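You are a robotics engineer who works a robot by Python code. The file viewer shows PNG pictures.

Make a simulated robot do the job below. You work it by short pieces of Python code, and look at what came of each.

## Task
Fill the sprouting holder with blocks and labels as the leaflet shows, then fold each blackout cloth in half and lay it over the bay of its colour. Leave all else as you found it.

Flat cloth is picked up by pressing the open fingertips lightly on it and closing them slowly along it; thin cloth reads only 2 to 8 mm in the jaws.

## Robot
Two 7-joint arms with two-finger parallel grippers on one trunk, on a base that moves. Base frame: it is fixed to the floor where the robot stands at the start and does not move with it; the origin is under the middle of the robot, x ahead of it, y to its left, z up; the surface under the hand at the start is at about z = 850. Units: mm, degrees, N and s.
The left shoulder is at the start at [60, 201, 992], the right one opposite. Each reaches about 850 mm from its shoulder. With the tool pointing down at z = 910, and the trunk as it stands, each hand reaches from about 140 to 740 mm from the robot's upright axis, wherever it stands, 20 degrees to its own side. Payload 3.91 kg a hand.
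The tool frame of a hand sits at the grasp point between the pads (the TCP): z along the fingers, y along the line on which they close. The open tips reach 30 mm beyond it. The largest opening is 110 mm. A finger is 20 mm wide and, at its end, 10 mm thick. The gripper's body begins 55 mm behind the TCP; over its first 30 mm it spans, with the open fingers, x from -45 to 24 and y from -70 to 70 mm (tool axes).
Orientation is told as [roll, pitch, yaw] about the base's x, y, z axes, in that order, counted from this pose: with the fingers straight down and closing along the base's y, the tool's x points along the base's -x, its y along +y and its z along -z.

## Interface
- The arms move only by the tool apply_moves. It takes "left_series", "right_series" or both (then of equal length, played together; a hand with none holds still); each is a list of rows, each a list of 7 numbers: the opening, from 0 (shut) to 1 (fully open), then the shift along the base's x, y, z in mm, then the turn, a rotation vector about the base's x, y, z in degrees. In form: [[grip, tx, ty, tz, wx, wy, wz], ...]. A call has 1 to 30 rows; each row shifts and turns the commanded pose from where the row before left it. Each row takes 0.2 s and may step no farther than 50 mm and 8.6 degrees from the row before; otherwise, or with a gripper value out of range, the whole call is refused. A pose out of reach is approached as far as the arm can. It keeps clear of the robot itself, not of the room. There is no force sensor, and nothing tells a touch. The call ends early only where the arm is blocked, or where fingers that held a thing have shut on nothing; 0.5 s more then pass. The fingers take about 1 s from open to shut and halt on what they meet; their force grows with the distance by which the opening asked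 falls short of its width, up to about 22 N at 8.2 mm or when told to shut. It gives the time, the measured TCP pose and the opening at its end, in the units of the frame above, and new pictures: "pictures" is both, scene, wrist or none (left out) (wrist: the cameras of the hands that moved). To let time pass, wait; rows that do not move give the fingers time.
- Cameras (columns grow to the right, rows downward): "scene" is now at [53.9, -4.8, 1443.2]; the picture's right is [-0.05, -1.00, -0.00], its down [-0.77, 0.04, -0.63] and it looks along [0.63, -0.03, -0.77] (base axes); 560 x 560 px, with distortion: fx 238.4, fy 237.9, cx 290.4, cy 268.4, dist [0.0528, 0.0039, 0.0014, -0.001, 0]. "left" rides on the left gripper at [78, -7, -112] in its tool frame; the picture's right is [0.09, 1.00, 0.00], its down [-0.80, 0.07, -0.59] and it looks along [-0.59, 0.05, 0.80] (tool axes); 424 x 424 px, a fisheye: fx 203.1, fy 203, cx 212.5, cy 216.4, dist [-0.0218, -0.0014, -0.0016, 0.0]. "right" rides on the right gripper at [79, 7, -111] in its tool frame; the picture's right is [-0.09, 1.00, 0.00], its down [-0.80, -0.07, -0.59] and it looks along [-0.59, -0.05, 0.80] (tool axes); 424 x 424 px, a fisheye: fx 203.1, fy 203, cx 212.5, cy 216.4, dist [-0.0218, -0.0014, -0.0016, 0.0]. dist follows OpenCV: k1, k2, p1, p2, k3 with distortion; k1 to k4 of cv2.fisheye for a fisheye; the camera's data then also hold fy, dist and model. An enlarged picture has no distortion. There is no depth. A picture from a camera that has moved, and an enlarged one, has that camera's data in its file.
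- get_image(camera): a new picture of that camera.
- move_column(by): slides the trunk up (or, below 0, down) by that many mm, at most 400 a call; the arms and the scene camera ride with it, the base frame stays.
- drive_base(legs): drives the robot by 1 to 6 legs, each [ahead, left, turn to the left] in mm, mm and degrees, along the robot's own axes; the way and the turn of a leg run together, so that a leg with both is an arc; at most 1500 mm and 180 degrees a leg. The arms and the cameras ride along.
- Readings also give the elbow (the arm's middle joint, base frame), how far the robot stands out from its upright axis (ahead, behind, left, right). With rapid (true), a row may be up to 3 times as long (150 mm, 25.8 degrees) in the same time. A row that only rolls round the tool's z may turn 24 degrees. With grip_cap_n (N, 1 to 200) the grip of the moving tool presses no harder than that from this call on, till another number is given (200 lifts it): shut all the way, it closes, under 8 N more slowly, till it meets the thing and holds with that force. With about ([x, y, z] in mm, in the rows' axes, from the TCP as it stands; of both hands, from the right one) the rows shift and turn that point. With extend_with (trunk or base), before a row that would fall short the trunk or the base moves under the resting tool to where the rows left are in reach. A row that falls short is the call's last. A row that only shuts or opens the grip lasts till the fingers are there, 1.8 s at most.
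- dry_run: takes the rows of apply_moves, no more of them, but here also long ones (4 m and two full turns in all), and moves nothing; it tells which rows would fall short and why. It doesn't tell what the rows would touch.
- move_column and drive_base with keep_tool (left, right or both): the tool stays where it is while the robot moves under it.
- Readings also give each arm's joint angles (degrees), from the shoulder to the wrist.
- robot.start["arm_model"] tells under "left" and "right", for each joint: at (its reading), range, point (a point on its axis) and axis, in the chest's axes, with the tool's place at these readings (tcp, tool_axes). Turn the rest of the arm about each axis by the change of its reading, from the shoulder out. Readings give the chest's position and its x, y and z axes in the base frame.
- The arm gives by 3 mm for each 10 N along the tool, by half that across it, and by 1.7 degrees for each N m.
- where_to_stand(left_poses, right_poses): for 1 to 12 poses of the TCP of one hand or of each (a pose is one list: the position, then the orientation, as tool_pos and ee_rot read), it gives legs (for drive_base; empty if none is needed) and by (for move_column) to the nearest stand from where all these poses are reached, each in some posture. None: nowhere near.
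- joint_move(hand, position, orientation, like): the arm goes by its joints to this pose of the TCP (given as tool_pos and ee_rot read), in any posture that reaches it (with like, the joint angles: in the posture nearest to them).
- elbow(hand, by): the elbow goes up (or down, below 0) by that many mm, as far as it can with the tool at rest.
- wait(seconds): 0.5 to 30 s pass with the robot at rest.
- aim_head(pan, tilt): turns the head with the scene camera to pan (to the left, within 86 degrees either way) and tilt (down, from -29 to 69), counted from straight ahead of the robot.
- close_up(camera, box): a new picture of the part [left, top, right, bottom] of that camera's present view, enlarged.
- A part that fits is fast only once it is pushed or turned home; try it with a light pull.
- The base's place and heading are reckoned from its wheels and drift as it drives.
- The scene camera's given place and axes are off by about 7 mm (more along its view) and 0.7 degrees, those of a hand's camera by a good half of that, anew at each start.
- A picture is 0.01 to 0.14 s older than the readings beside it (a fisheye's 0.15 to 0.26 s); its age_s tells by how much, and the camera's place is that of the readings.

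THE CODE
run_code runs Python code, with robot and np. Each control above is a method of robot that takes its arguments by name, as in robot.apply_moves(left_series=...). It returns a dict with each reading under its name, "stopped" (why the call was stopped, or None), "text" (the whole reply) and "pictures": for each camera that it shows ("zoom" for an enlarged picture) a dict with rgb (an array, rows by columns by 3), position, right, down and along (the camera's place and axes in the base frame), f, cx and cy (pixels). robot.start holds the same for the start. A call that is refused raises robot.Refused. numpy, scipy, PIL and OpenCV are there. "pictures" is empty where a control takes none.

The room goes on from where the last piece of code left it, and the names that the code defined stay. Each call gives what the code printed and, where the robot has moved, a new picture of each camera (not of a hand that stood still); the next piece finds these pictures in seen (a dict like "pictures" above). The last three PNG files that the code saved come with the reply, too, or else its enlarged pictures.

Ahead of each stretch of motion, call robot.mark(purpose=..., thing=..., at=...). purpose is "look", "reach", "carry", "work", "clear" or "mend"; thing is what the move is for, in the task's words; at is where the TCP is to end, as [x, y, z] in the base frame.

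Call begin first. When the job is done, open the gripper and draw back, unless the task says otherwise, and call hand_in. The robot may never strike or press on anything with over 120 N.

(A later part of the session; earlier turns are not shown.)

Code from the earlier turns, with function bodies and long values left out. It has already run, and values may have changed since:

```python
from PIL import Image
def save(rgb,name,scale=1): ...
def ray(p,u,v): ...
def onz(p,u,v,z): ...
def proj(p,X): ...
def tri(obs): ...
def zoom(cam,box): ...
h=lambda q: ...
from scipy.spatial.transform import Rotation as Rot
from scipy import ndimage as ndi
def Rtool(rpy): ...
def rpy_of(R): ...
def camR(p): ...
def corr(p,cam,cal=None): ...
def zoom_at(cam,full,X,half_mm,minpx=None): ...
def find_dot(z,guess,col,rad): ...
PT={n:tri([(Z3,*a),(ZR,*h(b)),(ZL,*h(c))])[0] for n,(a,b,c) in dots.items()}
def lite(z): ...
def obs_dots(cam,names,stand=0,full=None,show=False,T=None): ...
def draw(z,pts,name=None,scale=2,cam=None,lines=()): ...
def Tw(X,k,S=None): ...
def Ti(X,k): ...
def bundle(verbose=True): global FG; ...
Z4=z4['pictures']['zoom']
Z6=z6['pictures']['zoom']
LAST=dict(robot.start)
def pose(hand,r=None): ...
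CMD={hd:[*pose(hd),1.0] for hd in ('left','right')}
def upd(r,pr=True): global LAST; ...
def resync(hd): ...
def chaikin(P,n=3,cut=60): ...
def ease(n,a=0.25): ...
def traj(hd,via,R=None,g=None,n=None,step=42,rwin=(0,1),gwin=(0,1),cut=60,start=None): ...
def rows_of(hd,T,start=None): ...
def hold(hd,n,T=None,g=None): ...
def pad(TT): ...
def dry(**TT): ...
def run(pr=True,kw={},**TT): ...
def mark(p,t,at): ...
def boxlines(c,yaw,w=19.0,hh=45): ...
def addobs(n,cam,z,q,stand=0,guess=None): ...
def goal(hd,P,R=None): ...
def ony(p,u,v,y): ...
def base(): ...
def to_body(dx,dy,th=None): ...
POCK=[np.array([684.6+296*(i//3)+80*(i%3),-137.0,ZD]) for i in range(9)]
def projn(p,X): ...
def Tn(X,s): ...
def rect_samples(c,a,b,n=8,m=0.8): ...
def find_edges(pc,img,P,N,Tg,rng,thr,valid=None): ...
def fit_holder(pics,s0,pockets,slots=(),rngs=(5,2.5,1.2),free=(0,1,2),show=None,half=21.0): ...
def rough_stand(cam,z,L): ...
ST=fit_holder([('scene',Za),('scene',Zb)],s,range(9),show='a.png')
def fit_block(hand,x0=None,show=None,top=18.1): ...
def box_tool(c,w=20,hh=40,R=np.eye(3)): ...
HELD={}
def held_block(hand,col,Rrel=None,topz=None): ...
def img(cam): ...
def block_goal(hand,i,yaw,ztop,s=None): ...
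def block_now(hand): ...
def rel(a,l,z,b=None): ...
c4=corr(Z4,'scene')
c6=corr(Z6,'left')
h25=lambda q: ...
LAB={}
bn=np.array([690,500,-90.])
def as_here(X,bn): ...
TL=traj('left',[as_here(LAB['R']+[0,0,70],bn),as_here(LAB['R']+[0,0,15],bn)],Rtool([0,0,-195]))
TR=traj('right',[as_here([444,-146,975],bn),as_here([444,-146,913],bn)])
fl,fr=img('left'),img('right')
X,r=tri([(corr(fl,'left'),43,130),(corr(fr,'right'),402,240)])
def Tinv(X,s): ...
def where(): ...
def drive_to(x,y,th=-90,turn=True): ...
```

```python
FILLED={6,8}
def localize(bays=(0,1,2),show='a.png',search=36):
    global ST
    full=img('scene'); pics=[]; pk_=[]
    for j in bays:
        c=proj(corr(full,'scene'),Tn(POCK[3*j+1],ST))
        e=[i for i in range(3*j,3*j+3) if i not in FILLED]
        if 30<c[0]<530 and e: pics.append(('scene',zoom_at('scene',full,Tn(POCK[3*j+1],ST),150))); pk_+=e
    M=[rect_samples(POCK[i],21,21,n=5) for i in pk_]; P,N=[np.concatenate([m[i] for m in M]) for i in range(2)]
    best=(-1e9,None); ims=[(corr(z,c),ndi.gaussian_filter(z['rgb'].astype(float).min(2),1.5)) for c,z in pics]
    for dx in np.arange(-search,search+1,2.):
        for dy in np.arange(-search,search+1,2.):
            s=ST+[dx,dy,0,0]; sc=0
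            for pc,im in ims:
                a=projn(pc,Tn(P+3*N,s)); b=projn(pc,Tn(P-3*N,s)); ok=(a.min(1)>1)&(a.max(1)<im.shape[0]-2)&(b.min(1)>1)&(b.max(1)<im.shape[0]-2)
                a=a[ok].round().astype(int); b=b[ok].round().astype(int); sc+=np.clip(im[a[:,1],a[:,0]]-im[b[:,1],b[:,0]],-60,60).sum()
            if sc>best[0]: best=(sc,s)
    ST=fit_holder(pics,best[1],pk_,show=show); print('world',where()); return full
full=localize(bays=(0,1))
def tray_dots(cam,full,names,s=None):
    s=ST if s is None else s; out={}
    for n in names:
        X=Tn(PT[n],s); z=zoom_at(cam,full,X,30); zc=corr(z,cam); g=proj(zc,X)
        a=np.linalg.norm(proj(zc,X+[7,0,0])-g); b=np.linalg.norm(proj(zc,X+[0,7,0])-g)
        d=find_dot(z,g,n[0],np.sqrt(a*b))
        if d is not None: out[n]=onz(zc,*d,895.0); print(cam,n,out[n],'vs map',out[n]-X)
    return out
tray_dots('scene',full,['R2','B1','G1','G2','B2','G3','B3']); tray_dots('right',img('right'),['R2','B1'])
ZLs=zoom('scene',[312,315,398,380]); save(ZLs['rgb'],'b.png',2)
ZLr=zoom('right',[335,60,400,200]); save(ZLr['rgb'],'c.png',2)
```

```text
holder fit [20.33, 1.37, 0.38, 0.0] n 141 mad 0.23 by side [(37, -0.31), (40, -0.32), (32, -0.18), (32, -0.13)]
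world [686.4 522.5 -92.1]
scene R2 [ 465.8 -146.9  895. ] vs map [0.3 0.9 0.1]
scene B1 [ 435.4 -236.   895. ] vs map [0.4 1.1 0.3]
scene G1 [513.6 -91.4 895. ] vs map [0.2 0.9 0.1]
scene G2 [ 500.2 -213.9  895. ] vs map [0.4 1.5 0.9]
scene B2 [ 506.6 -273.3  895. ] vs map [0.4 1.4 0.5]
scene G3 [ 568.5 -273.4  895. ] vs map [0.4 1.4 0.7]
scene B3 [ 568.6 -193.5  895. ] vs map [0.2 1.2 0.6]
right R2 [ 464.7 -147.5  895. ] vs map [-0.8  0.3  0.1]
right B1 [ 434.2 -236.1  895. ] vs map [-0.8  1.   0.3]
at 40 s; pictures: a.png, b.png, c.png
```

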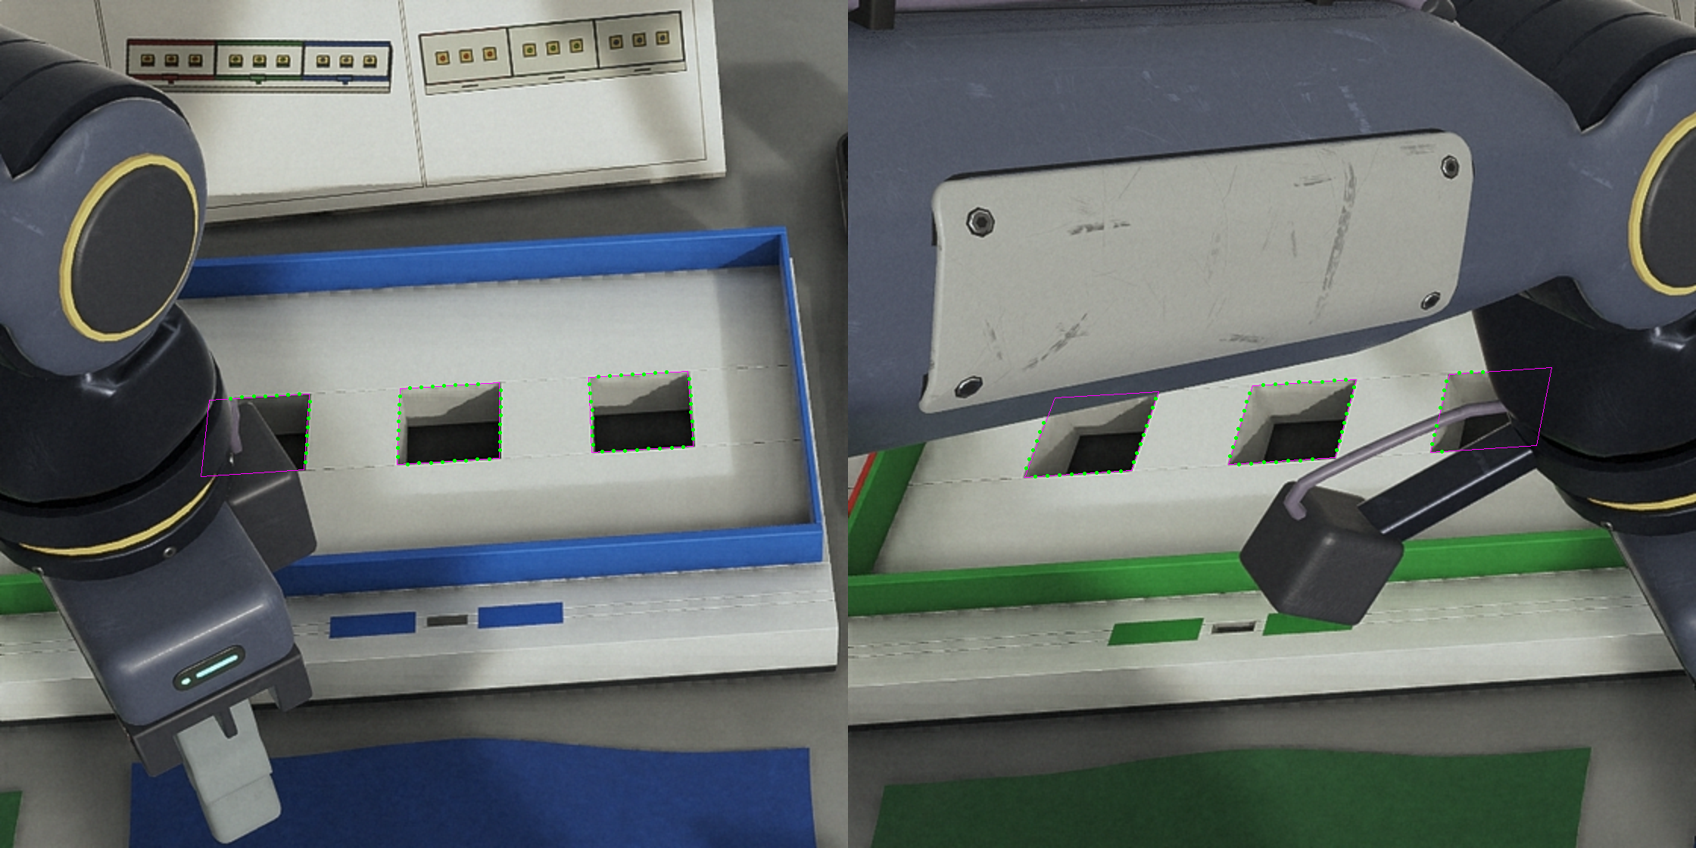

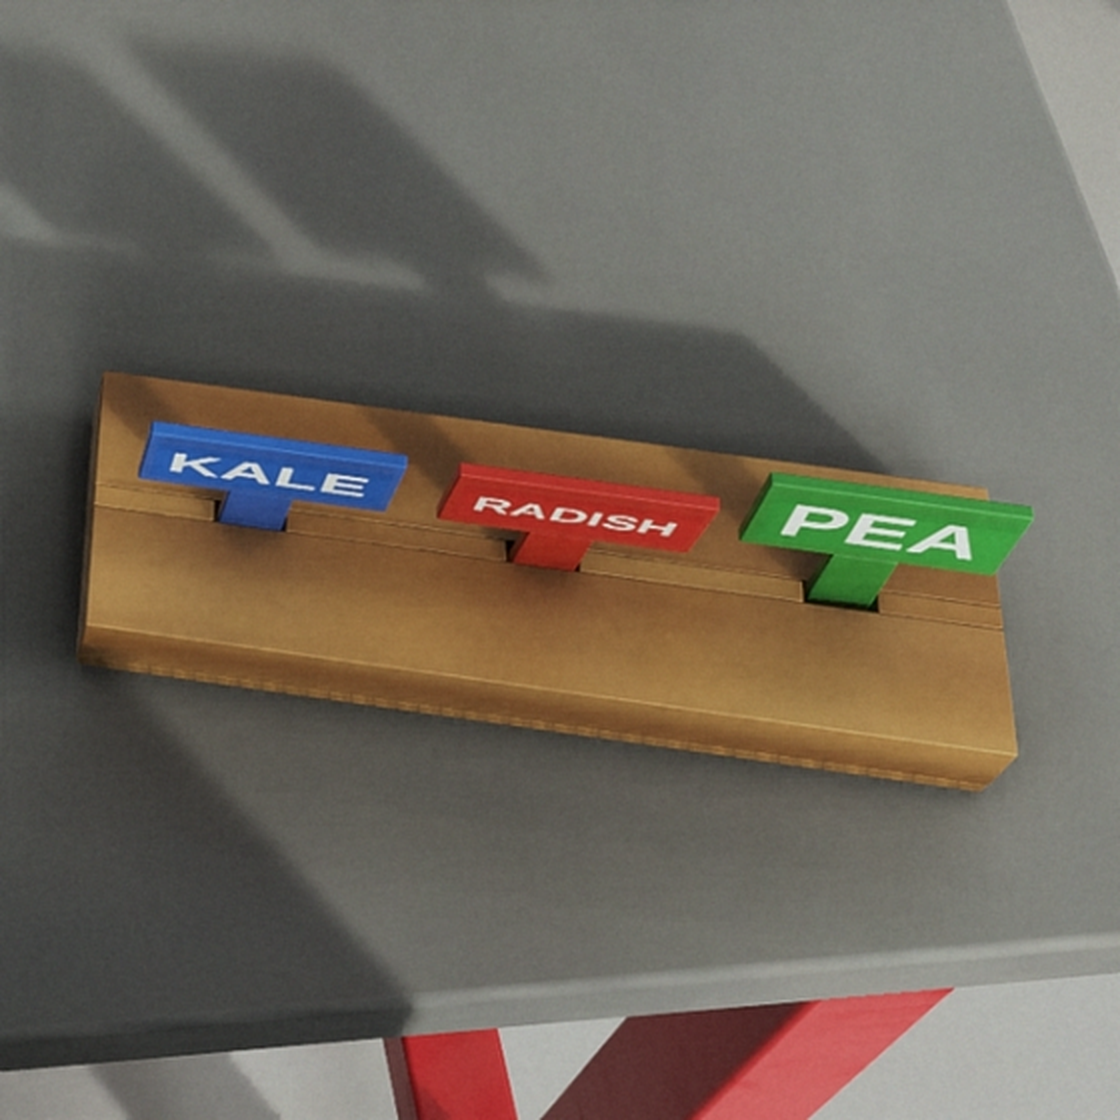

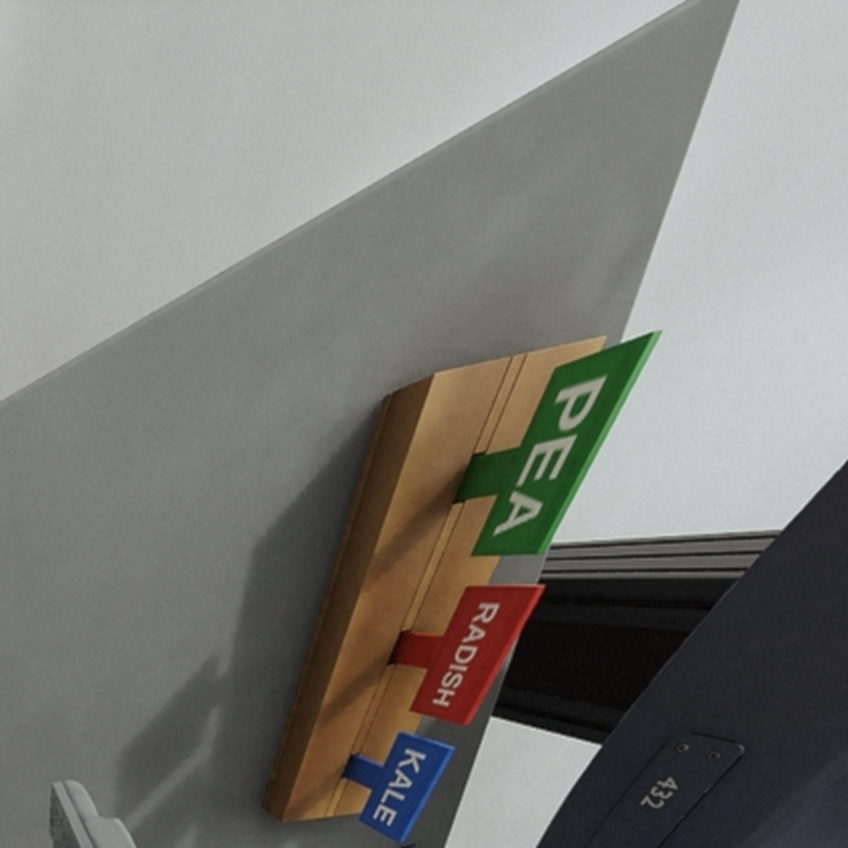

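```python
cs=corr(ZLs,'scene');cr=corr(ZLr,'right'); LABW={}
for n,a,b_ in [('B',[(153,427),(407,461)],[(404,841),(451,747)]),('R',[(460,470),(719,504)],[(467,724),(541,586)]),('G',[(771,479),(1032,513)],[(542,554),(658,331)])]:
    T_=[tri([(cs,*h(p)),(cr,*h(q))]) for p,q in zip(a,b_)]; X=np.array([t[0] for t in T_]); d=X[0]-X[1]
    LABW[n]=Tinv(X.mean(0),ST); print(n,np.round(X,1).tolist(),[t[1] for t in T_],'len',np.linalg.norm(d).round(1),'yaw',np.degrees(np.arctan2(d[1],d[0])).round(1),'world',LABW[n])
X=np.array([465.0,-147.3,913.0])
g=goal('right',X,Rtool([0,0,-15]))
TR=traj('right',[g[0]+[0,0,95],g[0]],g[1],cut=70,step=35)
r=dry(right=TR)
if 'every row' in r['text']:
    mark('reach','radish block',X); run(right=TR)
    print(tray_dots('right',img('right'),['R2']))
```

```text
B [[584.5, 202.2, 922.9], [532.0, 212.8, 921.5]] [[array([0.3, 0.2]), array([-0.1,  0.1])], [array([-0.7, -0.4]), array([ 0.3, -0.3])]] len 53.6 yaw -11.4 world [539.3 207.9 922.2]
R [[521.4, 215.9, 922.2], [468.8, 227.0, 921.8]] [[array([-0.6, -0.3]), array([ 0.3, -0.3])], [array([-1.2, -0.4]), array([ 0.7, -0.8])]] len 53.7 yaw -11.9 world [476.2 222.2 922. ]
G [[456.5, 222.7, 922.3], [403.8, 233.9, 921.8]] [[array([-1.2, -0.4]), array([ 0.7, -0.8])], [array([-1.2, -0.2]), array([ 1. , -1.2])]] len 53.9 yaw -12.0 world [411.3 229.5 922.1]
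dry 8 rows: every row is in reach
t 42.5 stopped None base [703.4, 523.1, -91.7] chest [700.7, 518.6, 1111.8]
  left [839.8, 102.0, 1030.6] [0.2, -0.3, -151.2] w 38.2 q [-10.0, 23.2, 5.4, 109.4, -26.3, 55.5, -28.0] elb [982.0, 323.0, 1412.0]
  right [465.8, -147.5, 912.6] [0.1, -0.1, -15.1] w 55.0 q [3.3, 70.3, 6.7, 39.0, -27.6, 72.5, -68.7] elb [433.0, 151.0, 1213.0]
  err right [ 0.8 -0.2 -0.4] [ 0.1 -0.1 -0.1]
right R2 [ 464.8 -148.3  895. ] vs map [-0.8 -0.5  0.1]
{'R2': array([ 464.8, -148.3,  895. ])}
at 42 s; pictures: scene, right, 216_zoom.png
```

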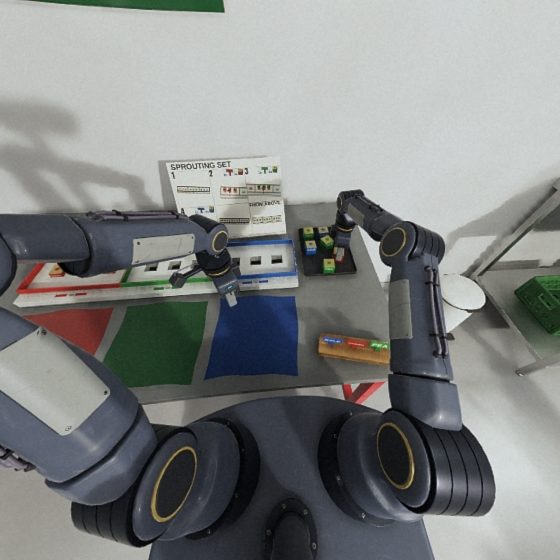

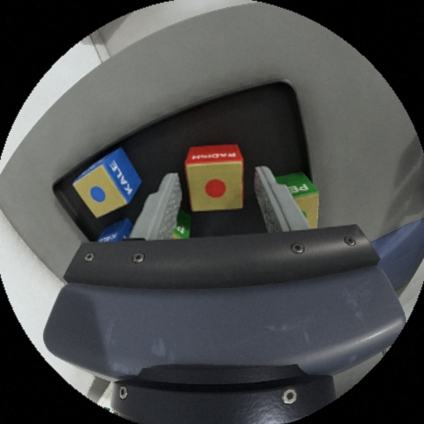

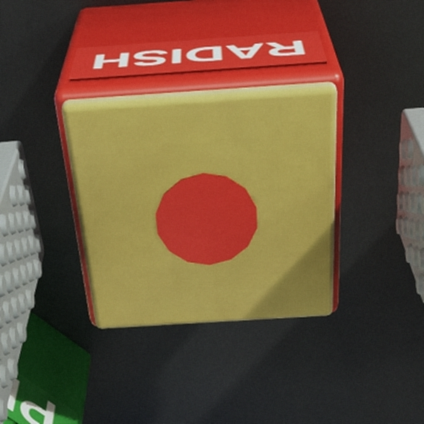

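```python
def grip_block(hand,col,ztop=895.0,Rb=None):
    run(pr=False,**{hand:hold(hand,1,g=0.2)}); P,R=pose(hand); print('width',LAST[hand+'_width'])
    if Rb is None: HELD[hand]=dict(c=np.array([0,0,P[2]-ztop]),R=np.eye(3))
    held_block(hand,col)
grip_block('right','R')
TR=traj('right',[CMD['right'][0]+[0,0,110],rel(450,-370,1080)],Rtool([0,0,-10]),rwin=(0.3,1),cut=50)
XL=np.array([494.5,219.0,985])
TLm=traj('left',[[600,200,1020],XL+[0,0,25],XL],Rtool([0,0,-192.4]),g=0.3)
TL=hold('left',4)+TLm
r=dry(left=TL,right=TR)
if 'every row' in r['text']:
    mark('reach','radish label',XL); run(left=TL,right=TR)
    fl=img('left'); z=zoom_at('left',fl,[494.5,219,895],45); save(z['rgb'],'a.png',2); zLab=z
```

```text
width 39.0
right block in tool [0.11, -0.38, 17.7] was [0.0, 0.0, 17.7]
dry 16 rows: every row is in reach
t 47.8 stopped None base [703.4, 523.1, -91.7] chest [699.1, 519.5, 1111.6]
  left [495.8, 219.0, 984.2] [-0.1, -0.2, 167.6] w 32.0 q [-45.3, 58.2, 19.7, 86.8, -31.6, 59.1, -20.4] elb [764.0, 258.0, 1349.0]
  right [320.5, 84.5, 1079.5] [0.1, -0.1, -10.1] w 39.0 q [19.3, 17.7, 6.9, 91.5, -23.4, 68.1, -86.1] elb [353.0, 374.0, 1403.0]
  err left [ 1.3  0.  -0.8] [ 0.1  0.2 -0. ]
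  err right [ 0.3  0.2 -0.5] [ 0.1 -0.1 -0.1]
at 48 s; pictures: scene, right, left, a.png
```

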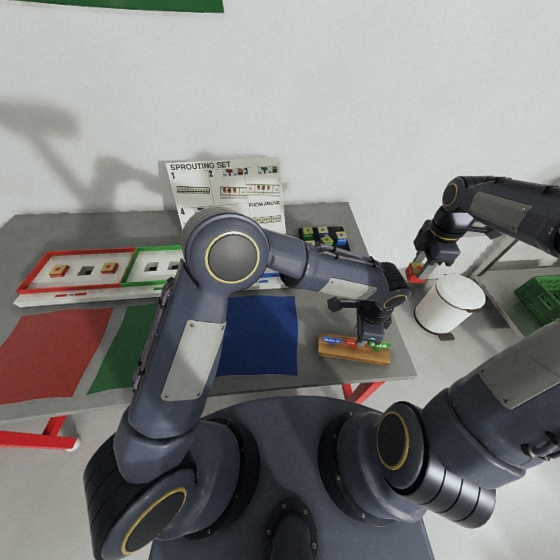

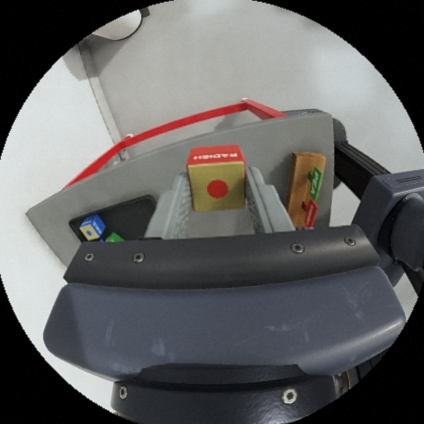

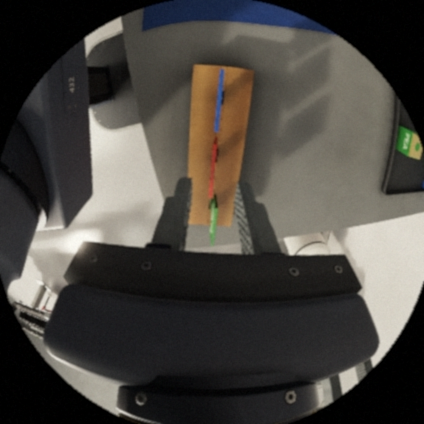

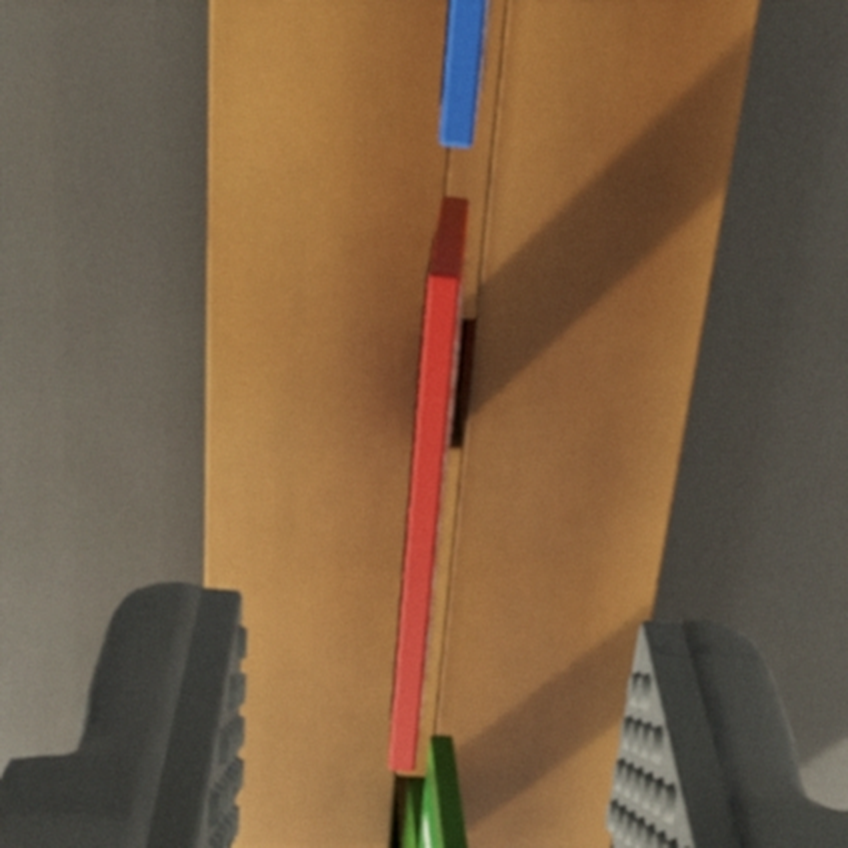

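```python
pc=corr(zLab,'left')
for zt in (922,923.5):
    a,b_=onz(pc,*h((444,275)),zt),onz(pc,*h((403,769)),zt); print('top',a,b_,(a+b_)/2,np.linalg.norm(a-b_),np.degrees(np.arctan2(*(a-b_)[[1,0]])),'thick',np.linalg.norm(onz(pc,*h((429,275)),zt)-onz(pc,*h((459,277)),zt)))
print('tri +x',tri([(pc,*h((444,275))),(cs,*h((460,470))),(cr,*h((467,724)))])); print('tri -x',tri([(pc,*h((403,769))),(cs,*h((719,504))),(cr,*h((541,586)))]))
Zs=875
e=[onz(pc,*h(q),Zs) for q in [(476,319),(462,448),(505,0),(437,735),(449,150),(395,775),(209,0),(205,585),(760,0),(655,615)]]
d=e[2]-e[3]; d/=np.linalg.norm(d); nrm=np.array([-d[1],d[0],0]); print('yaw',np.degrees(np.arctan2(d[1],d[0])))
o=(e[0]+e[1])/2; print(o,[ (round((p-o)@d,1),round((p-o)@nrm,1)) for p in e])
```

```text
top [522.5 213.5 922. ] [470.2 224.7 922. ] [496.3 219.1 922. ] 53.47708835991742 -12.041660813271328 thick 2.7827080384494134
top [522.9 213.5 923.5] [471.1 224.5 923.5] [497.  219.  923.5] 52.99643569786632 -12.041660813271339 thick 2.757697027801458
tri +x (array([521.6, 215. , 922. ]), [array([-7.3,  5.6]), array([-1.7, -2.1]), array([-1.2,  0.3])])
tri -x (array([468.9, 226.1, 921.4]), [array([-5.8,  4. ]), array([-2.4, -2.1]), array([-1.3, -0.1])])
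yaw -11.910892366038103
[495.3 213.2 875. ] [(np.float64(8.1), np.float64(-0.1)), (np.float64(-8.1), np.float64(0.1)), (np.float64(42.5), np.float64(-0.1)), (np.float64(-49.7), np.float64(-0.1)), (np.float64(26.8), np.float64(4.7)), (np.float64(-56.7), np.float64(5.4)), (np.float64(40.1), np.float64(32.0)), (np.float64(-29.2), np.float64(32.3)), (np.float64(44.5), np.float64(-27.7)), (np.float64(-29.2), np.float64(-27.6))]
at 48 s; pictures: none, as the robot has not moved
```

```python
g=goal('left',[496.0,215.8,933.6],Rtool([0,0,-191.9]))
mark('reach','radish label',g[0])
run(left=traj('left',g[0],g[1],n=4))
run(left=hold('left',1,g=0.0))
fl=img('left'); P,R=pose('left'); zG=zoom_at('left',fl,P+R@[0,0,45],42); save(zG['rgb'],'a.png',2); PG=(P,R)
zS=zoom_at('scene',img('scene'),[496,216,900],50); save(zS['rgb'],'b.png',1.5)
zR=zoom_at('right',img('right'),[496,216,900],50); save(zR['rgb'],'c.png',2)
```

```text
t 49.0 stopped None base [703.4, 523.1, -91.7] chest [699.1, 519.5, 1111.7]
  left [496.1, 216.3, 933.8] [0.2, 0.5, 168.1] w 32.0 q [-45.7, 63.4, 16.9, 87.7, -34.1, 53.2, -18.4] elb [743.0, 249.0, 1328.0]
  right [320.6, 84.5, 1079.6] [0.1, -0.1, -10.1] w 39.0 q [19.3, 17.7, 6.9, 91.5, -23.4, 68.1, -86.0] elb [353.0, 374.0, 1403.0]
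  err left [ 1.4  0.5 -0.6] [-0.2 -0.3 -0. ]
t 50.0 stopped None base [703.4, 523.1, -91.7] chest [699.1, 519.5, 1111.6]
  left [496.2, 216.4, 934.4] [0.2, 0.3, 168.1] w 2.0 q [-45.6, 63.3, 17.0, 87.8, -34.1, 53.1, -18.5] elb [744.0, 249.0, 1328.0]
  right [320.6, 84.5, 1079.6] [0.1, -0.1, -10.1] w 39.0 q [19.3, 17.7, 6.9, 91.5, -23.4, 68.1, -86.1] elb [353.0, 374.0, 1403.0]
  err left [1.5 0.6 0. ] [-0.1 -0.1 -0. ]
at 50 s; pictures: scene, left, a.png, b.png, c.png
```

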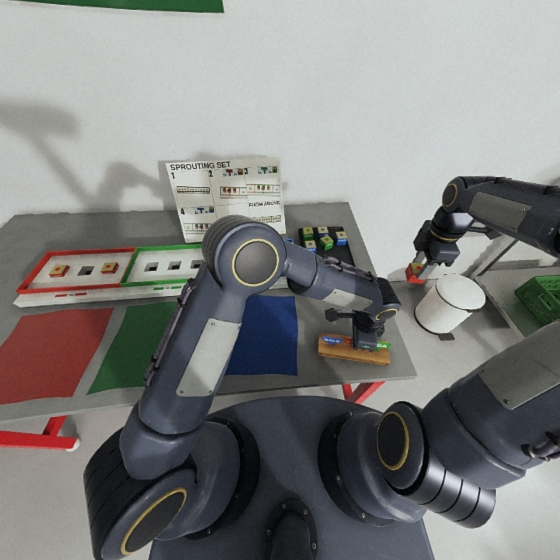

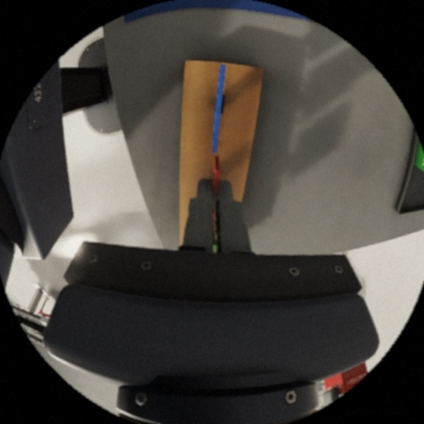

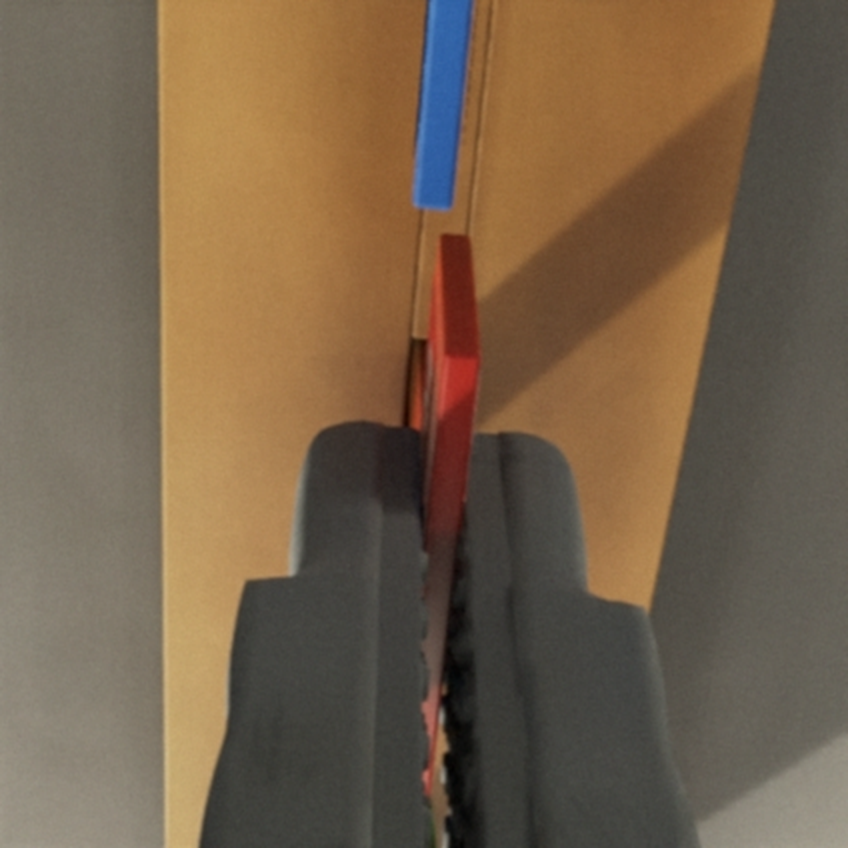

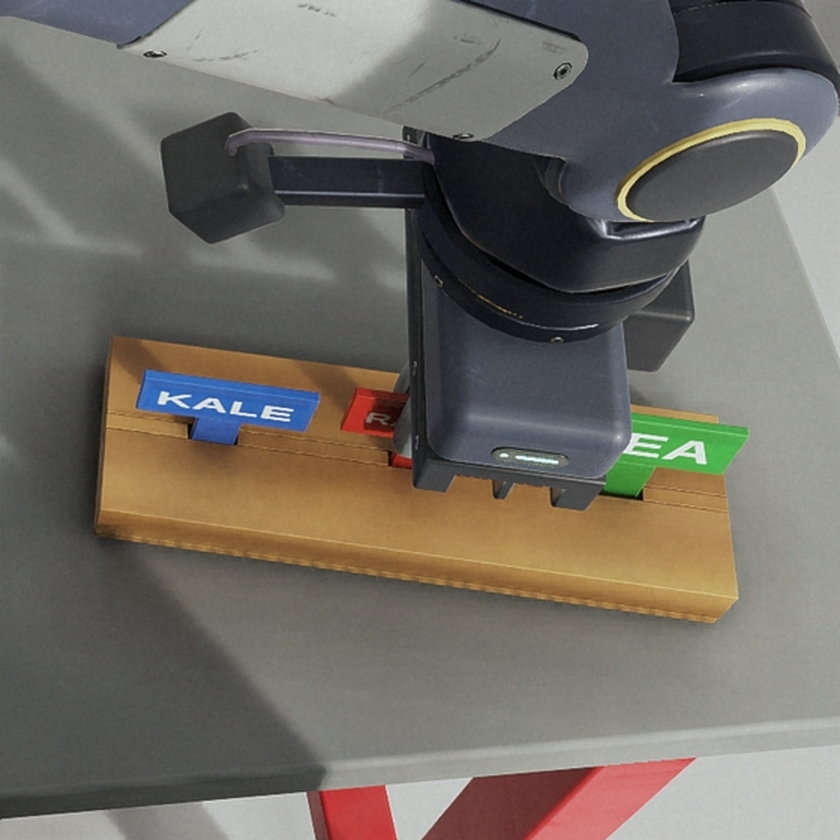

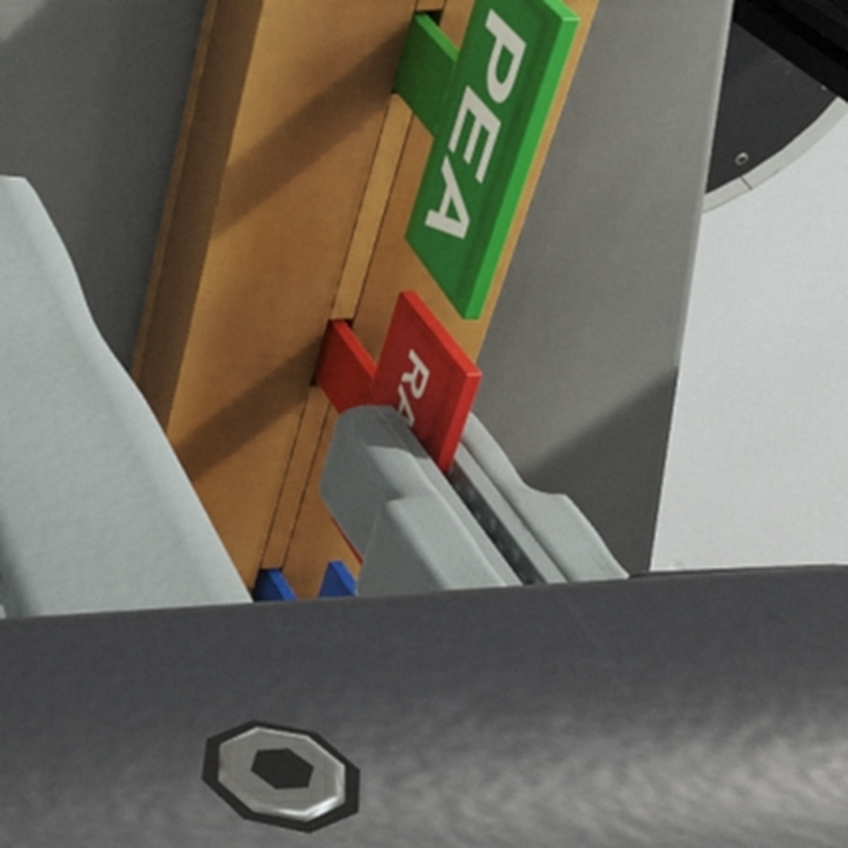

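```python
P0=CMD['left'][0]
T1=traj('left',P0+[0,0,40],n=3)
T1=[(P0+[0,0,d],CMD['left'][1],0.) for d in (6,18,34)]
TL=T1+traj('left',[P0+[0,0,95],rel(440,110,1030)],Rtool([0,0,-181]),start=T1[-1],cut=50)
TR=hold('right',6)+traj('right',[rel(470,-190,1020)],Rtool([0,0,-1]),n=len(TL)-6)
r=dry(left=TL,right=TR)
if 'every row' in r['text']:
    mark('carry','radish label',TL[-1][0]); run(left=TL,right=TR)
    mark('carry','radish label',Tn([1440,70,1030],ST)); drive_to(1340,510)
    full=localize(bays=(1,2))
```

```text
dry 15 rows: every row is in reach
t 54.1 stopped None base [703.4, 523.1, -91.7] chest [700.5, 519.2, 1111.6]
  left [801.4, 79.7, 1029.2] [-0.2, 0.1, 178.8] w 2.0 q [-8.5, 29.9, 13.1, 102.7, -29.9, 59.2, -51.3] elb [973.0, 287.0, 1396.0]
  right [500.5, 59.2, 1020.6] [0.1, -0.4, -1.0] w 39.0 q [1.5, 29.3, 11.6, 99.3, -29.7, 58.8, -64.6] elb [388.0, 305.0, 1387.0]
  err left [ 1.1 -0.3 -0.8] [ 0.2 -0.1 -0.2]
  err right [1.  0.3 0.6] [ 0.1 -0.4  0. ]
t 57.6 stopped None base [1369.4, 517.8, -89.2] chest [1370.1, 515.1, 1111.6]
  left [1488.5, 80.0, 1029.1] [-0.2, 0.0, -178.9] w 2.0 q [-8.4, 29.9, 13.1, 102.7, -29.8, 59.2, -51.3] elb [1650.0, 294.0, 1396.0]
  right [1189.0, 47.3, 1020.8] [0.2, 0.2, 1.3] w 39.0 q [1.1, 29.4, 11.4, 99.1, -30.0, 59.1, -64.2] elb [1066.0, 287.0, 1387.0]
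world [1352.5  512.8  -89.6]
holder fit [33.2, 3.16, 0.55, 0.0] n 80 mad 0.14 by side [(24, -0.06), (16, -0.27), (20, 0.01), (20, -0.01)]
world [1341.1  509.5  -89.7]
at 58 s; pictures: scene, right, left, a.png
```

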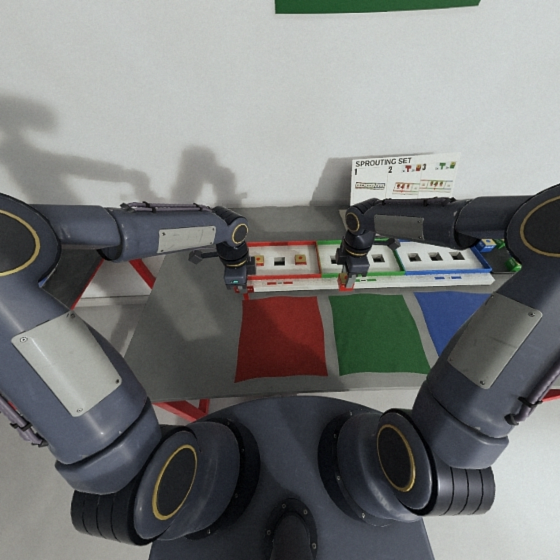

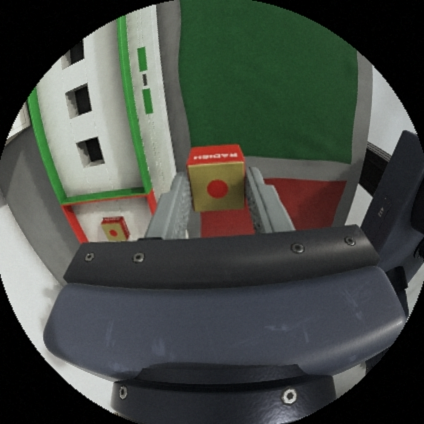

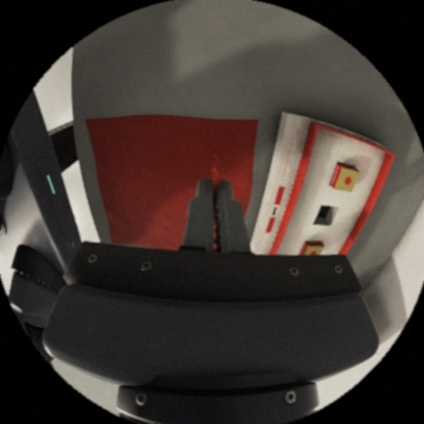

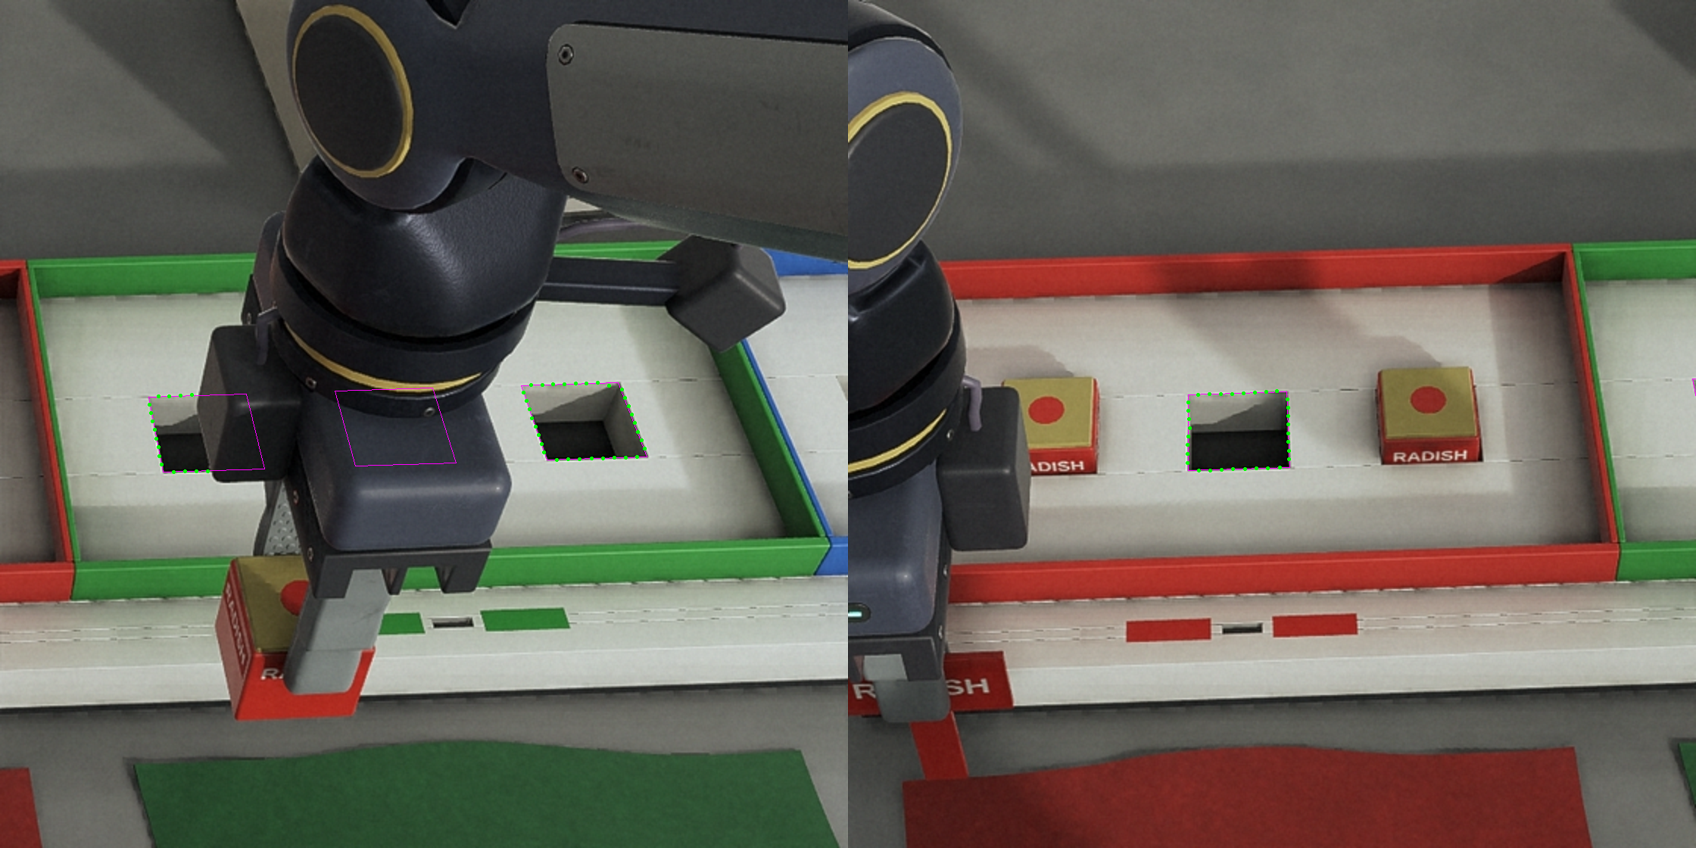

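```python
def hover_fit(hand,i,extra=(),show='a.png'):
    f=img(hand); pics=[(hand,zoom_at(hand,f,Tn(POCK[k],ST),45)) for k in (i,)+tuple(extra)]
    s=fit_holder(pics,ST,(i,)+tuple(extra),free=(0,1),show=show,rngs=(3,1.5,1)); print(hand,'pocket',Tn(POCK[i],s),'vs scene',Tn(POCK[i],s)-Tn(POCK[i],ST),'block off',block_now(hand)-Tn(POCK[i],s)); return s
held_block('right','R')
g=goal('right',*block_goal('right',7,0,957))
TR=traj('right',[g[0]+[-10,10,45],g[0]],g[1])
r=dry(right=TR)
if 'every row' in r['text']:
    mark('carry','radish block',g[0]); run(right=TR); SR=hover_fit('right',7)
```

```text
right block in tool [0.31, 0.33, 17.7] was [0.11, -0.38, 17.7]
dry 9 rows: every row is in reach
t 59.9 stopped None base [1366.9, 519.3, -89.4] chest [1368.1, 514.5, 1111.7]
  left [1486.4, 80.1, 1029.4] [-0.1, 0.1, -178.9] w 2.0 q [-8.5, 29.8, 13.1, 102.8, -29.9, 59.2, -51.2] elb [1649.0, 295.0, 1396.0]
  right [1389.0, -129.1, 973.6] [-0.2, -0.1, 0.4] w 39.0 q [-18.0, 75.7, 11.5, 32.1, -30.0, 81.5, -61.2] elb [1237.0, 144.0, 1225.0]
  err right [-2.4 -0.2 -1.1] [-0.2 -0.1 -0.1]
holder fit [31.69, 2.17, 0.55, 0.0] n 12 mad 0.07 by side [(0, None), (8, 0.02), (2, 0.04), (2, 0.23)]
right pocket [1389.6 -129.5  879.5] vs scene [-1.5 -1.   0. ] block off [-0.8  0.7 76.4]
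at 60 s; pictures: scene, right, a.png
```

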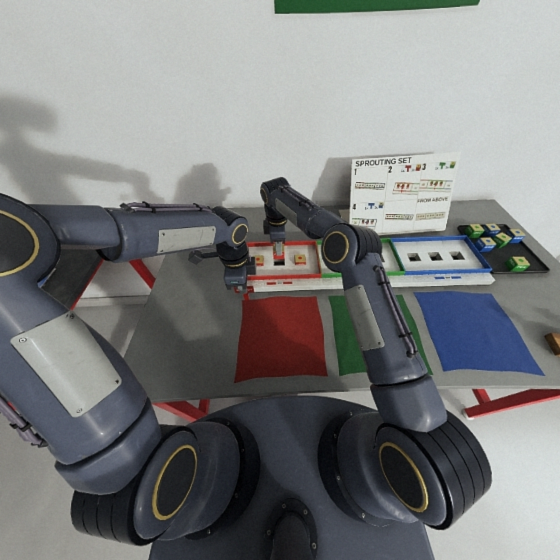

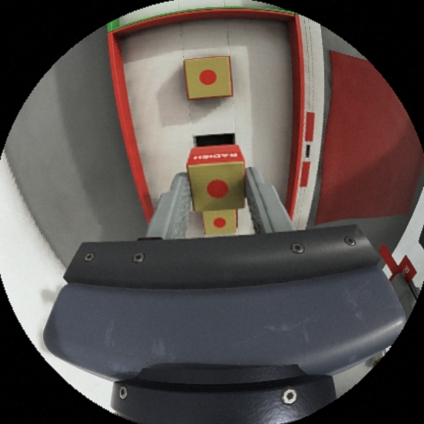

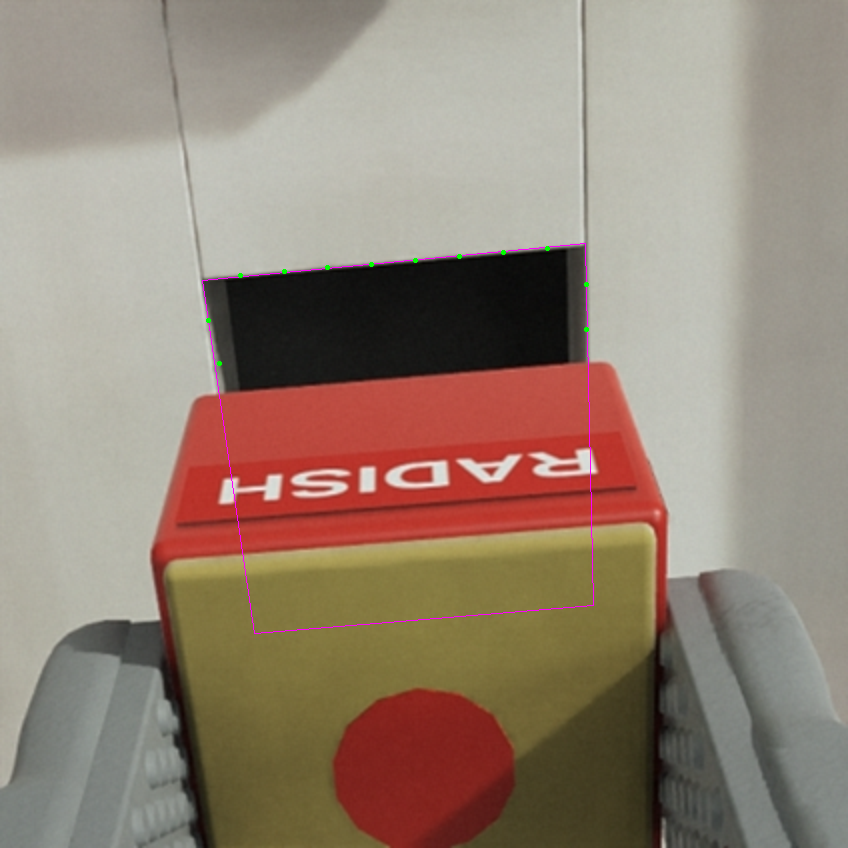

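```python
def seat(jobs,name):
    """jobs: {hand:(pocket,yaw,stand fit,colour)}"""
    G={hd:goal(hd,*block_goal(hd,i,yaw,913,s)) for hd,(i,yaw,s,c) in jobs.items()}
    mark('carry',name,list(G.values())[0][0]-[0,0,18])
    e0={hd:pose(hd)[0]-CMD[hd][0] for hd in jobs}
    run(pr=False,**{hd:traj(hd,[g[0]+[0,0,25],g[0]],g[1],n=5) for hd,g in G.items()})
    for hd,(i,yaw,s,c) in jobs.items():
        c0=HELD[hd]['c'].copy(); held_block(hd,c); e=pose(hd)[0]-CMD[hd][0]-e0[hd]; print(hd,'mouth: off',block_now(hd)-Tn(POCK[i],s),'lag',e)
        if e[2]>2.5 or np.linalg.norm(HELD[hd]['c']-c0)>1.3: print('RESISTS'); return False
    G={hd:goal(hd,*block_goal(hd,i,yaw,894,s)) for hd,(i,yaw,s,c) in jobs.items()}
    run(pr=False,**{hd:traj(hd,g[0],None,n=3) for hd,g in G.items()})
    for hd,(i,yaw,s,c) in jobs.items():
        held_block(hd,c); o=block_now(hd)-Tn(POCK[i],s); print(hd,'seat: off',o,'lag',pose(hd)[0]-CMD[hd][0]-e0[hd])
        if o[2]>18.2: print('NOT HOME'); return False
    mark('clear',name,list(G.values())[0][0]+[0,0,80])
    run(pr=False,**{hd:hold(hd,1,g=0.5) for hd in jobs})
    for hd,j in jobs.items(): FILLED.add(j[0])
    return True
ok=seat({'right':(7,0,SR,'R')},'radish block'); print(ok)
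P,R=pose('left')
def label_lines(P,R,c=np.array([0,0,12.2]),L=69,rot=0):
    Rr=Rot.from_euler('y',rot,degrees=True).as_matrix()
    o=[(-27,0),(27,0),(27,28),(7,28),(7,L),(-7,L),(-7,28),(-27,28),(-27,0)]
    return [[P+R@(c+Rr@[x,y,z]) for x,z in o] for y in (-1.5,1.5)]
zS=zoom_at('scene',img('scene'),P+R@[0,0,50],50); draw(zS,[],'a.png',cam='scene',lines=label_lines(P,R))
zL=zoom_at('left',img('left'),P+R@[0,0,55],35); draw(zL,[],'b.png',cam='left',lines=label_lines(P,R))
```

```text
right block in tool [0.28, 0.26, 17.7] was [0.31, 0.33, 17.7]
right mouth: off [ 0.6  0.4 34. ] lag [0.5 0.5 0.5]
right block in tool [0.26, 0.3, 17.7] was [0.28, 0.26, 17.7]
right seat: off [-0.3 -0.1 16.5] lag [0.2 0.4 2.5]
True
at 63 s; pictures: scene, right, a.png, b.png
```

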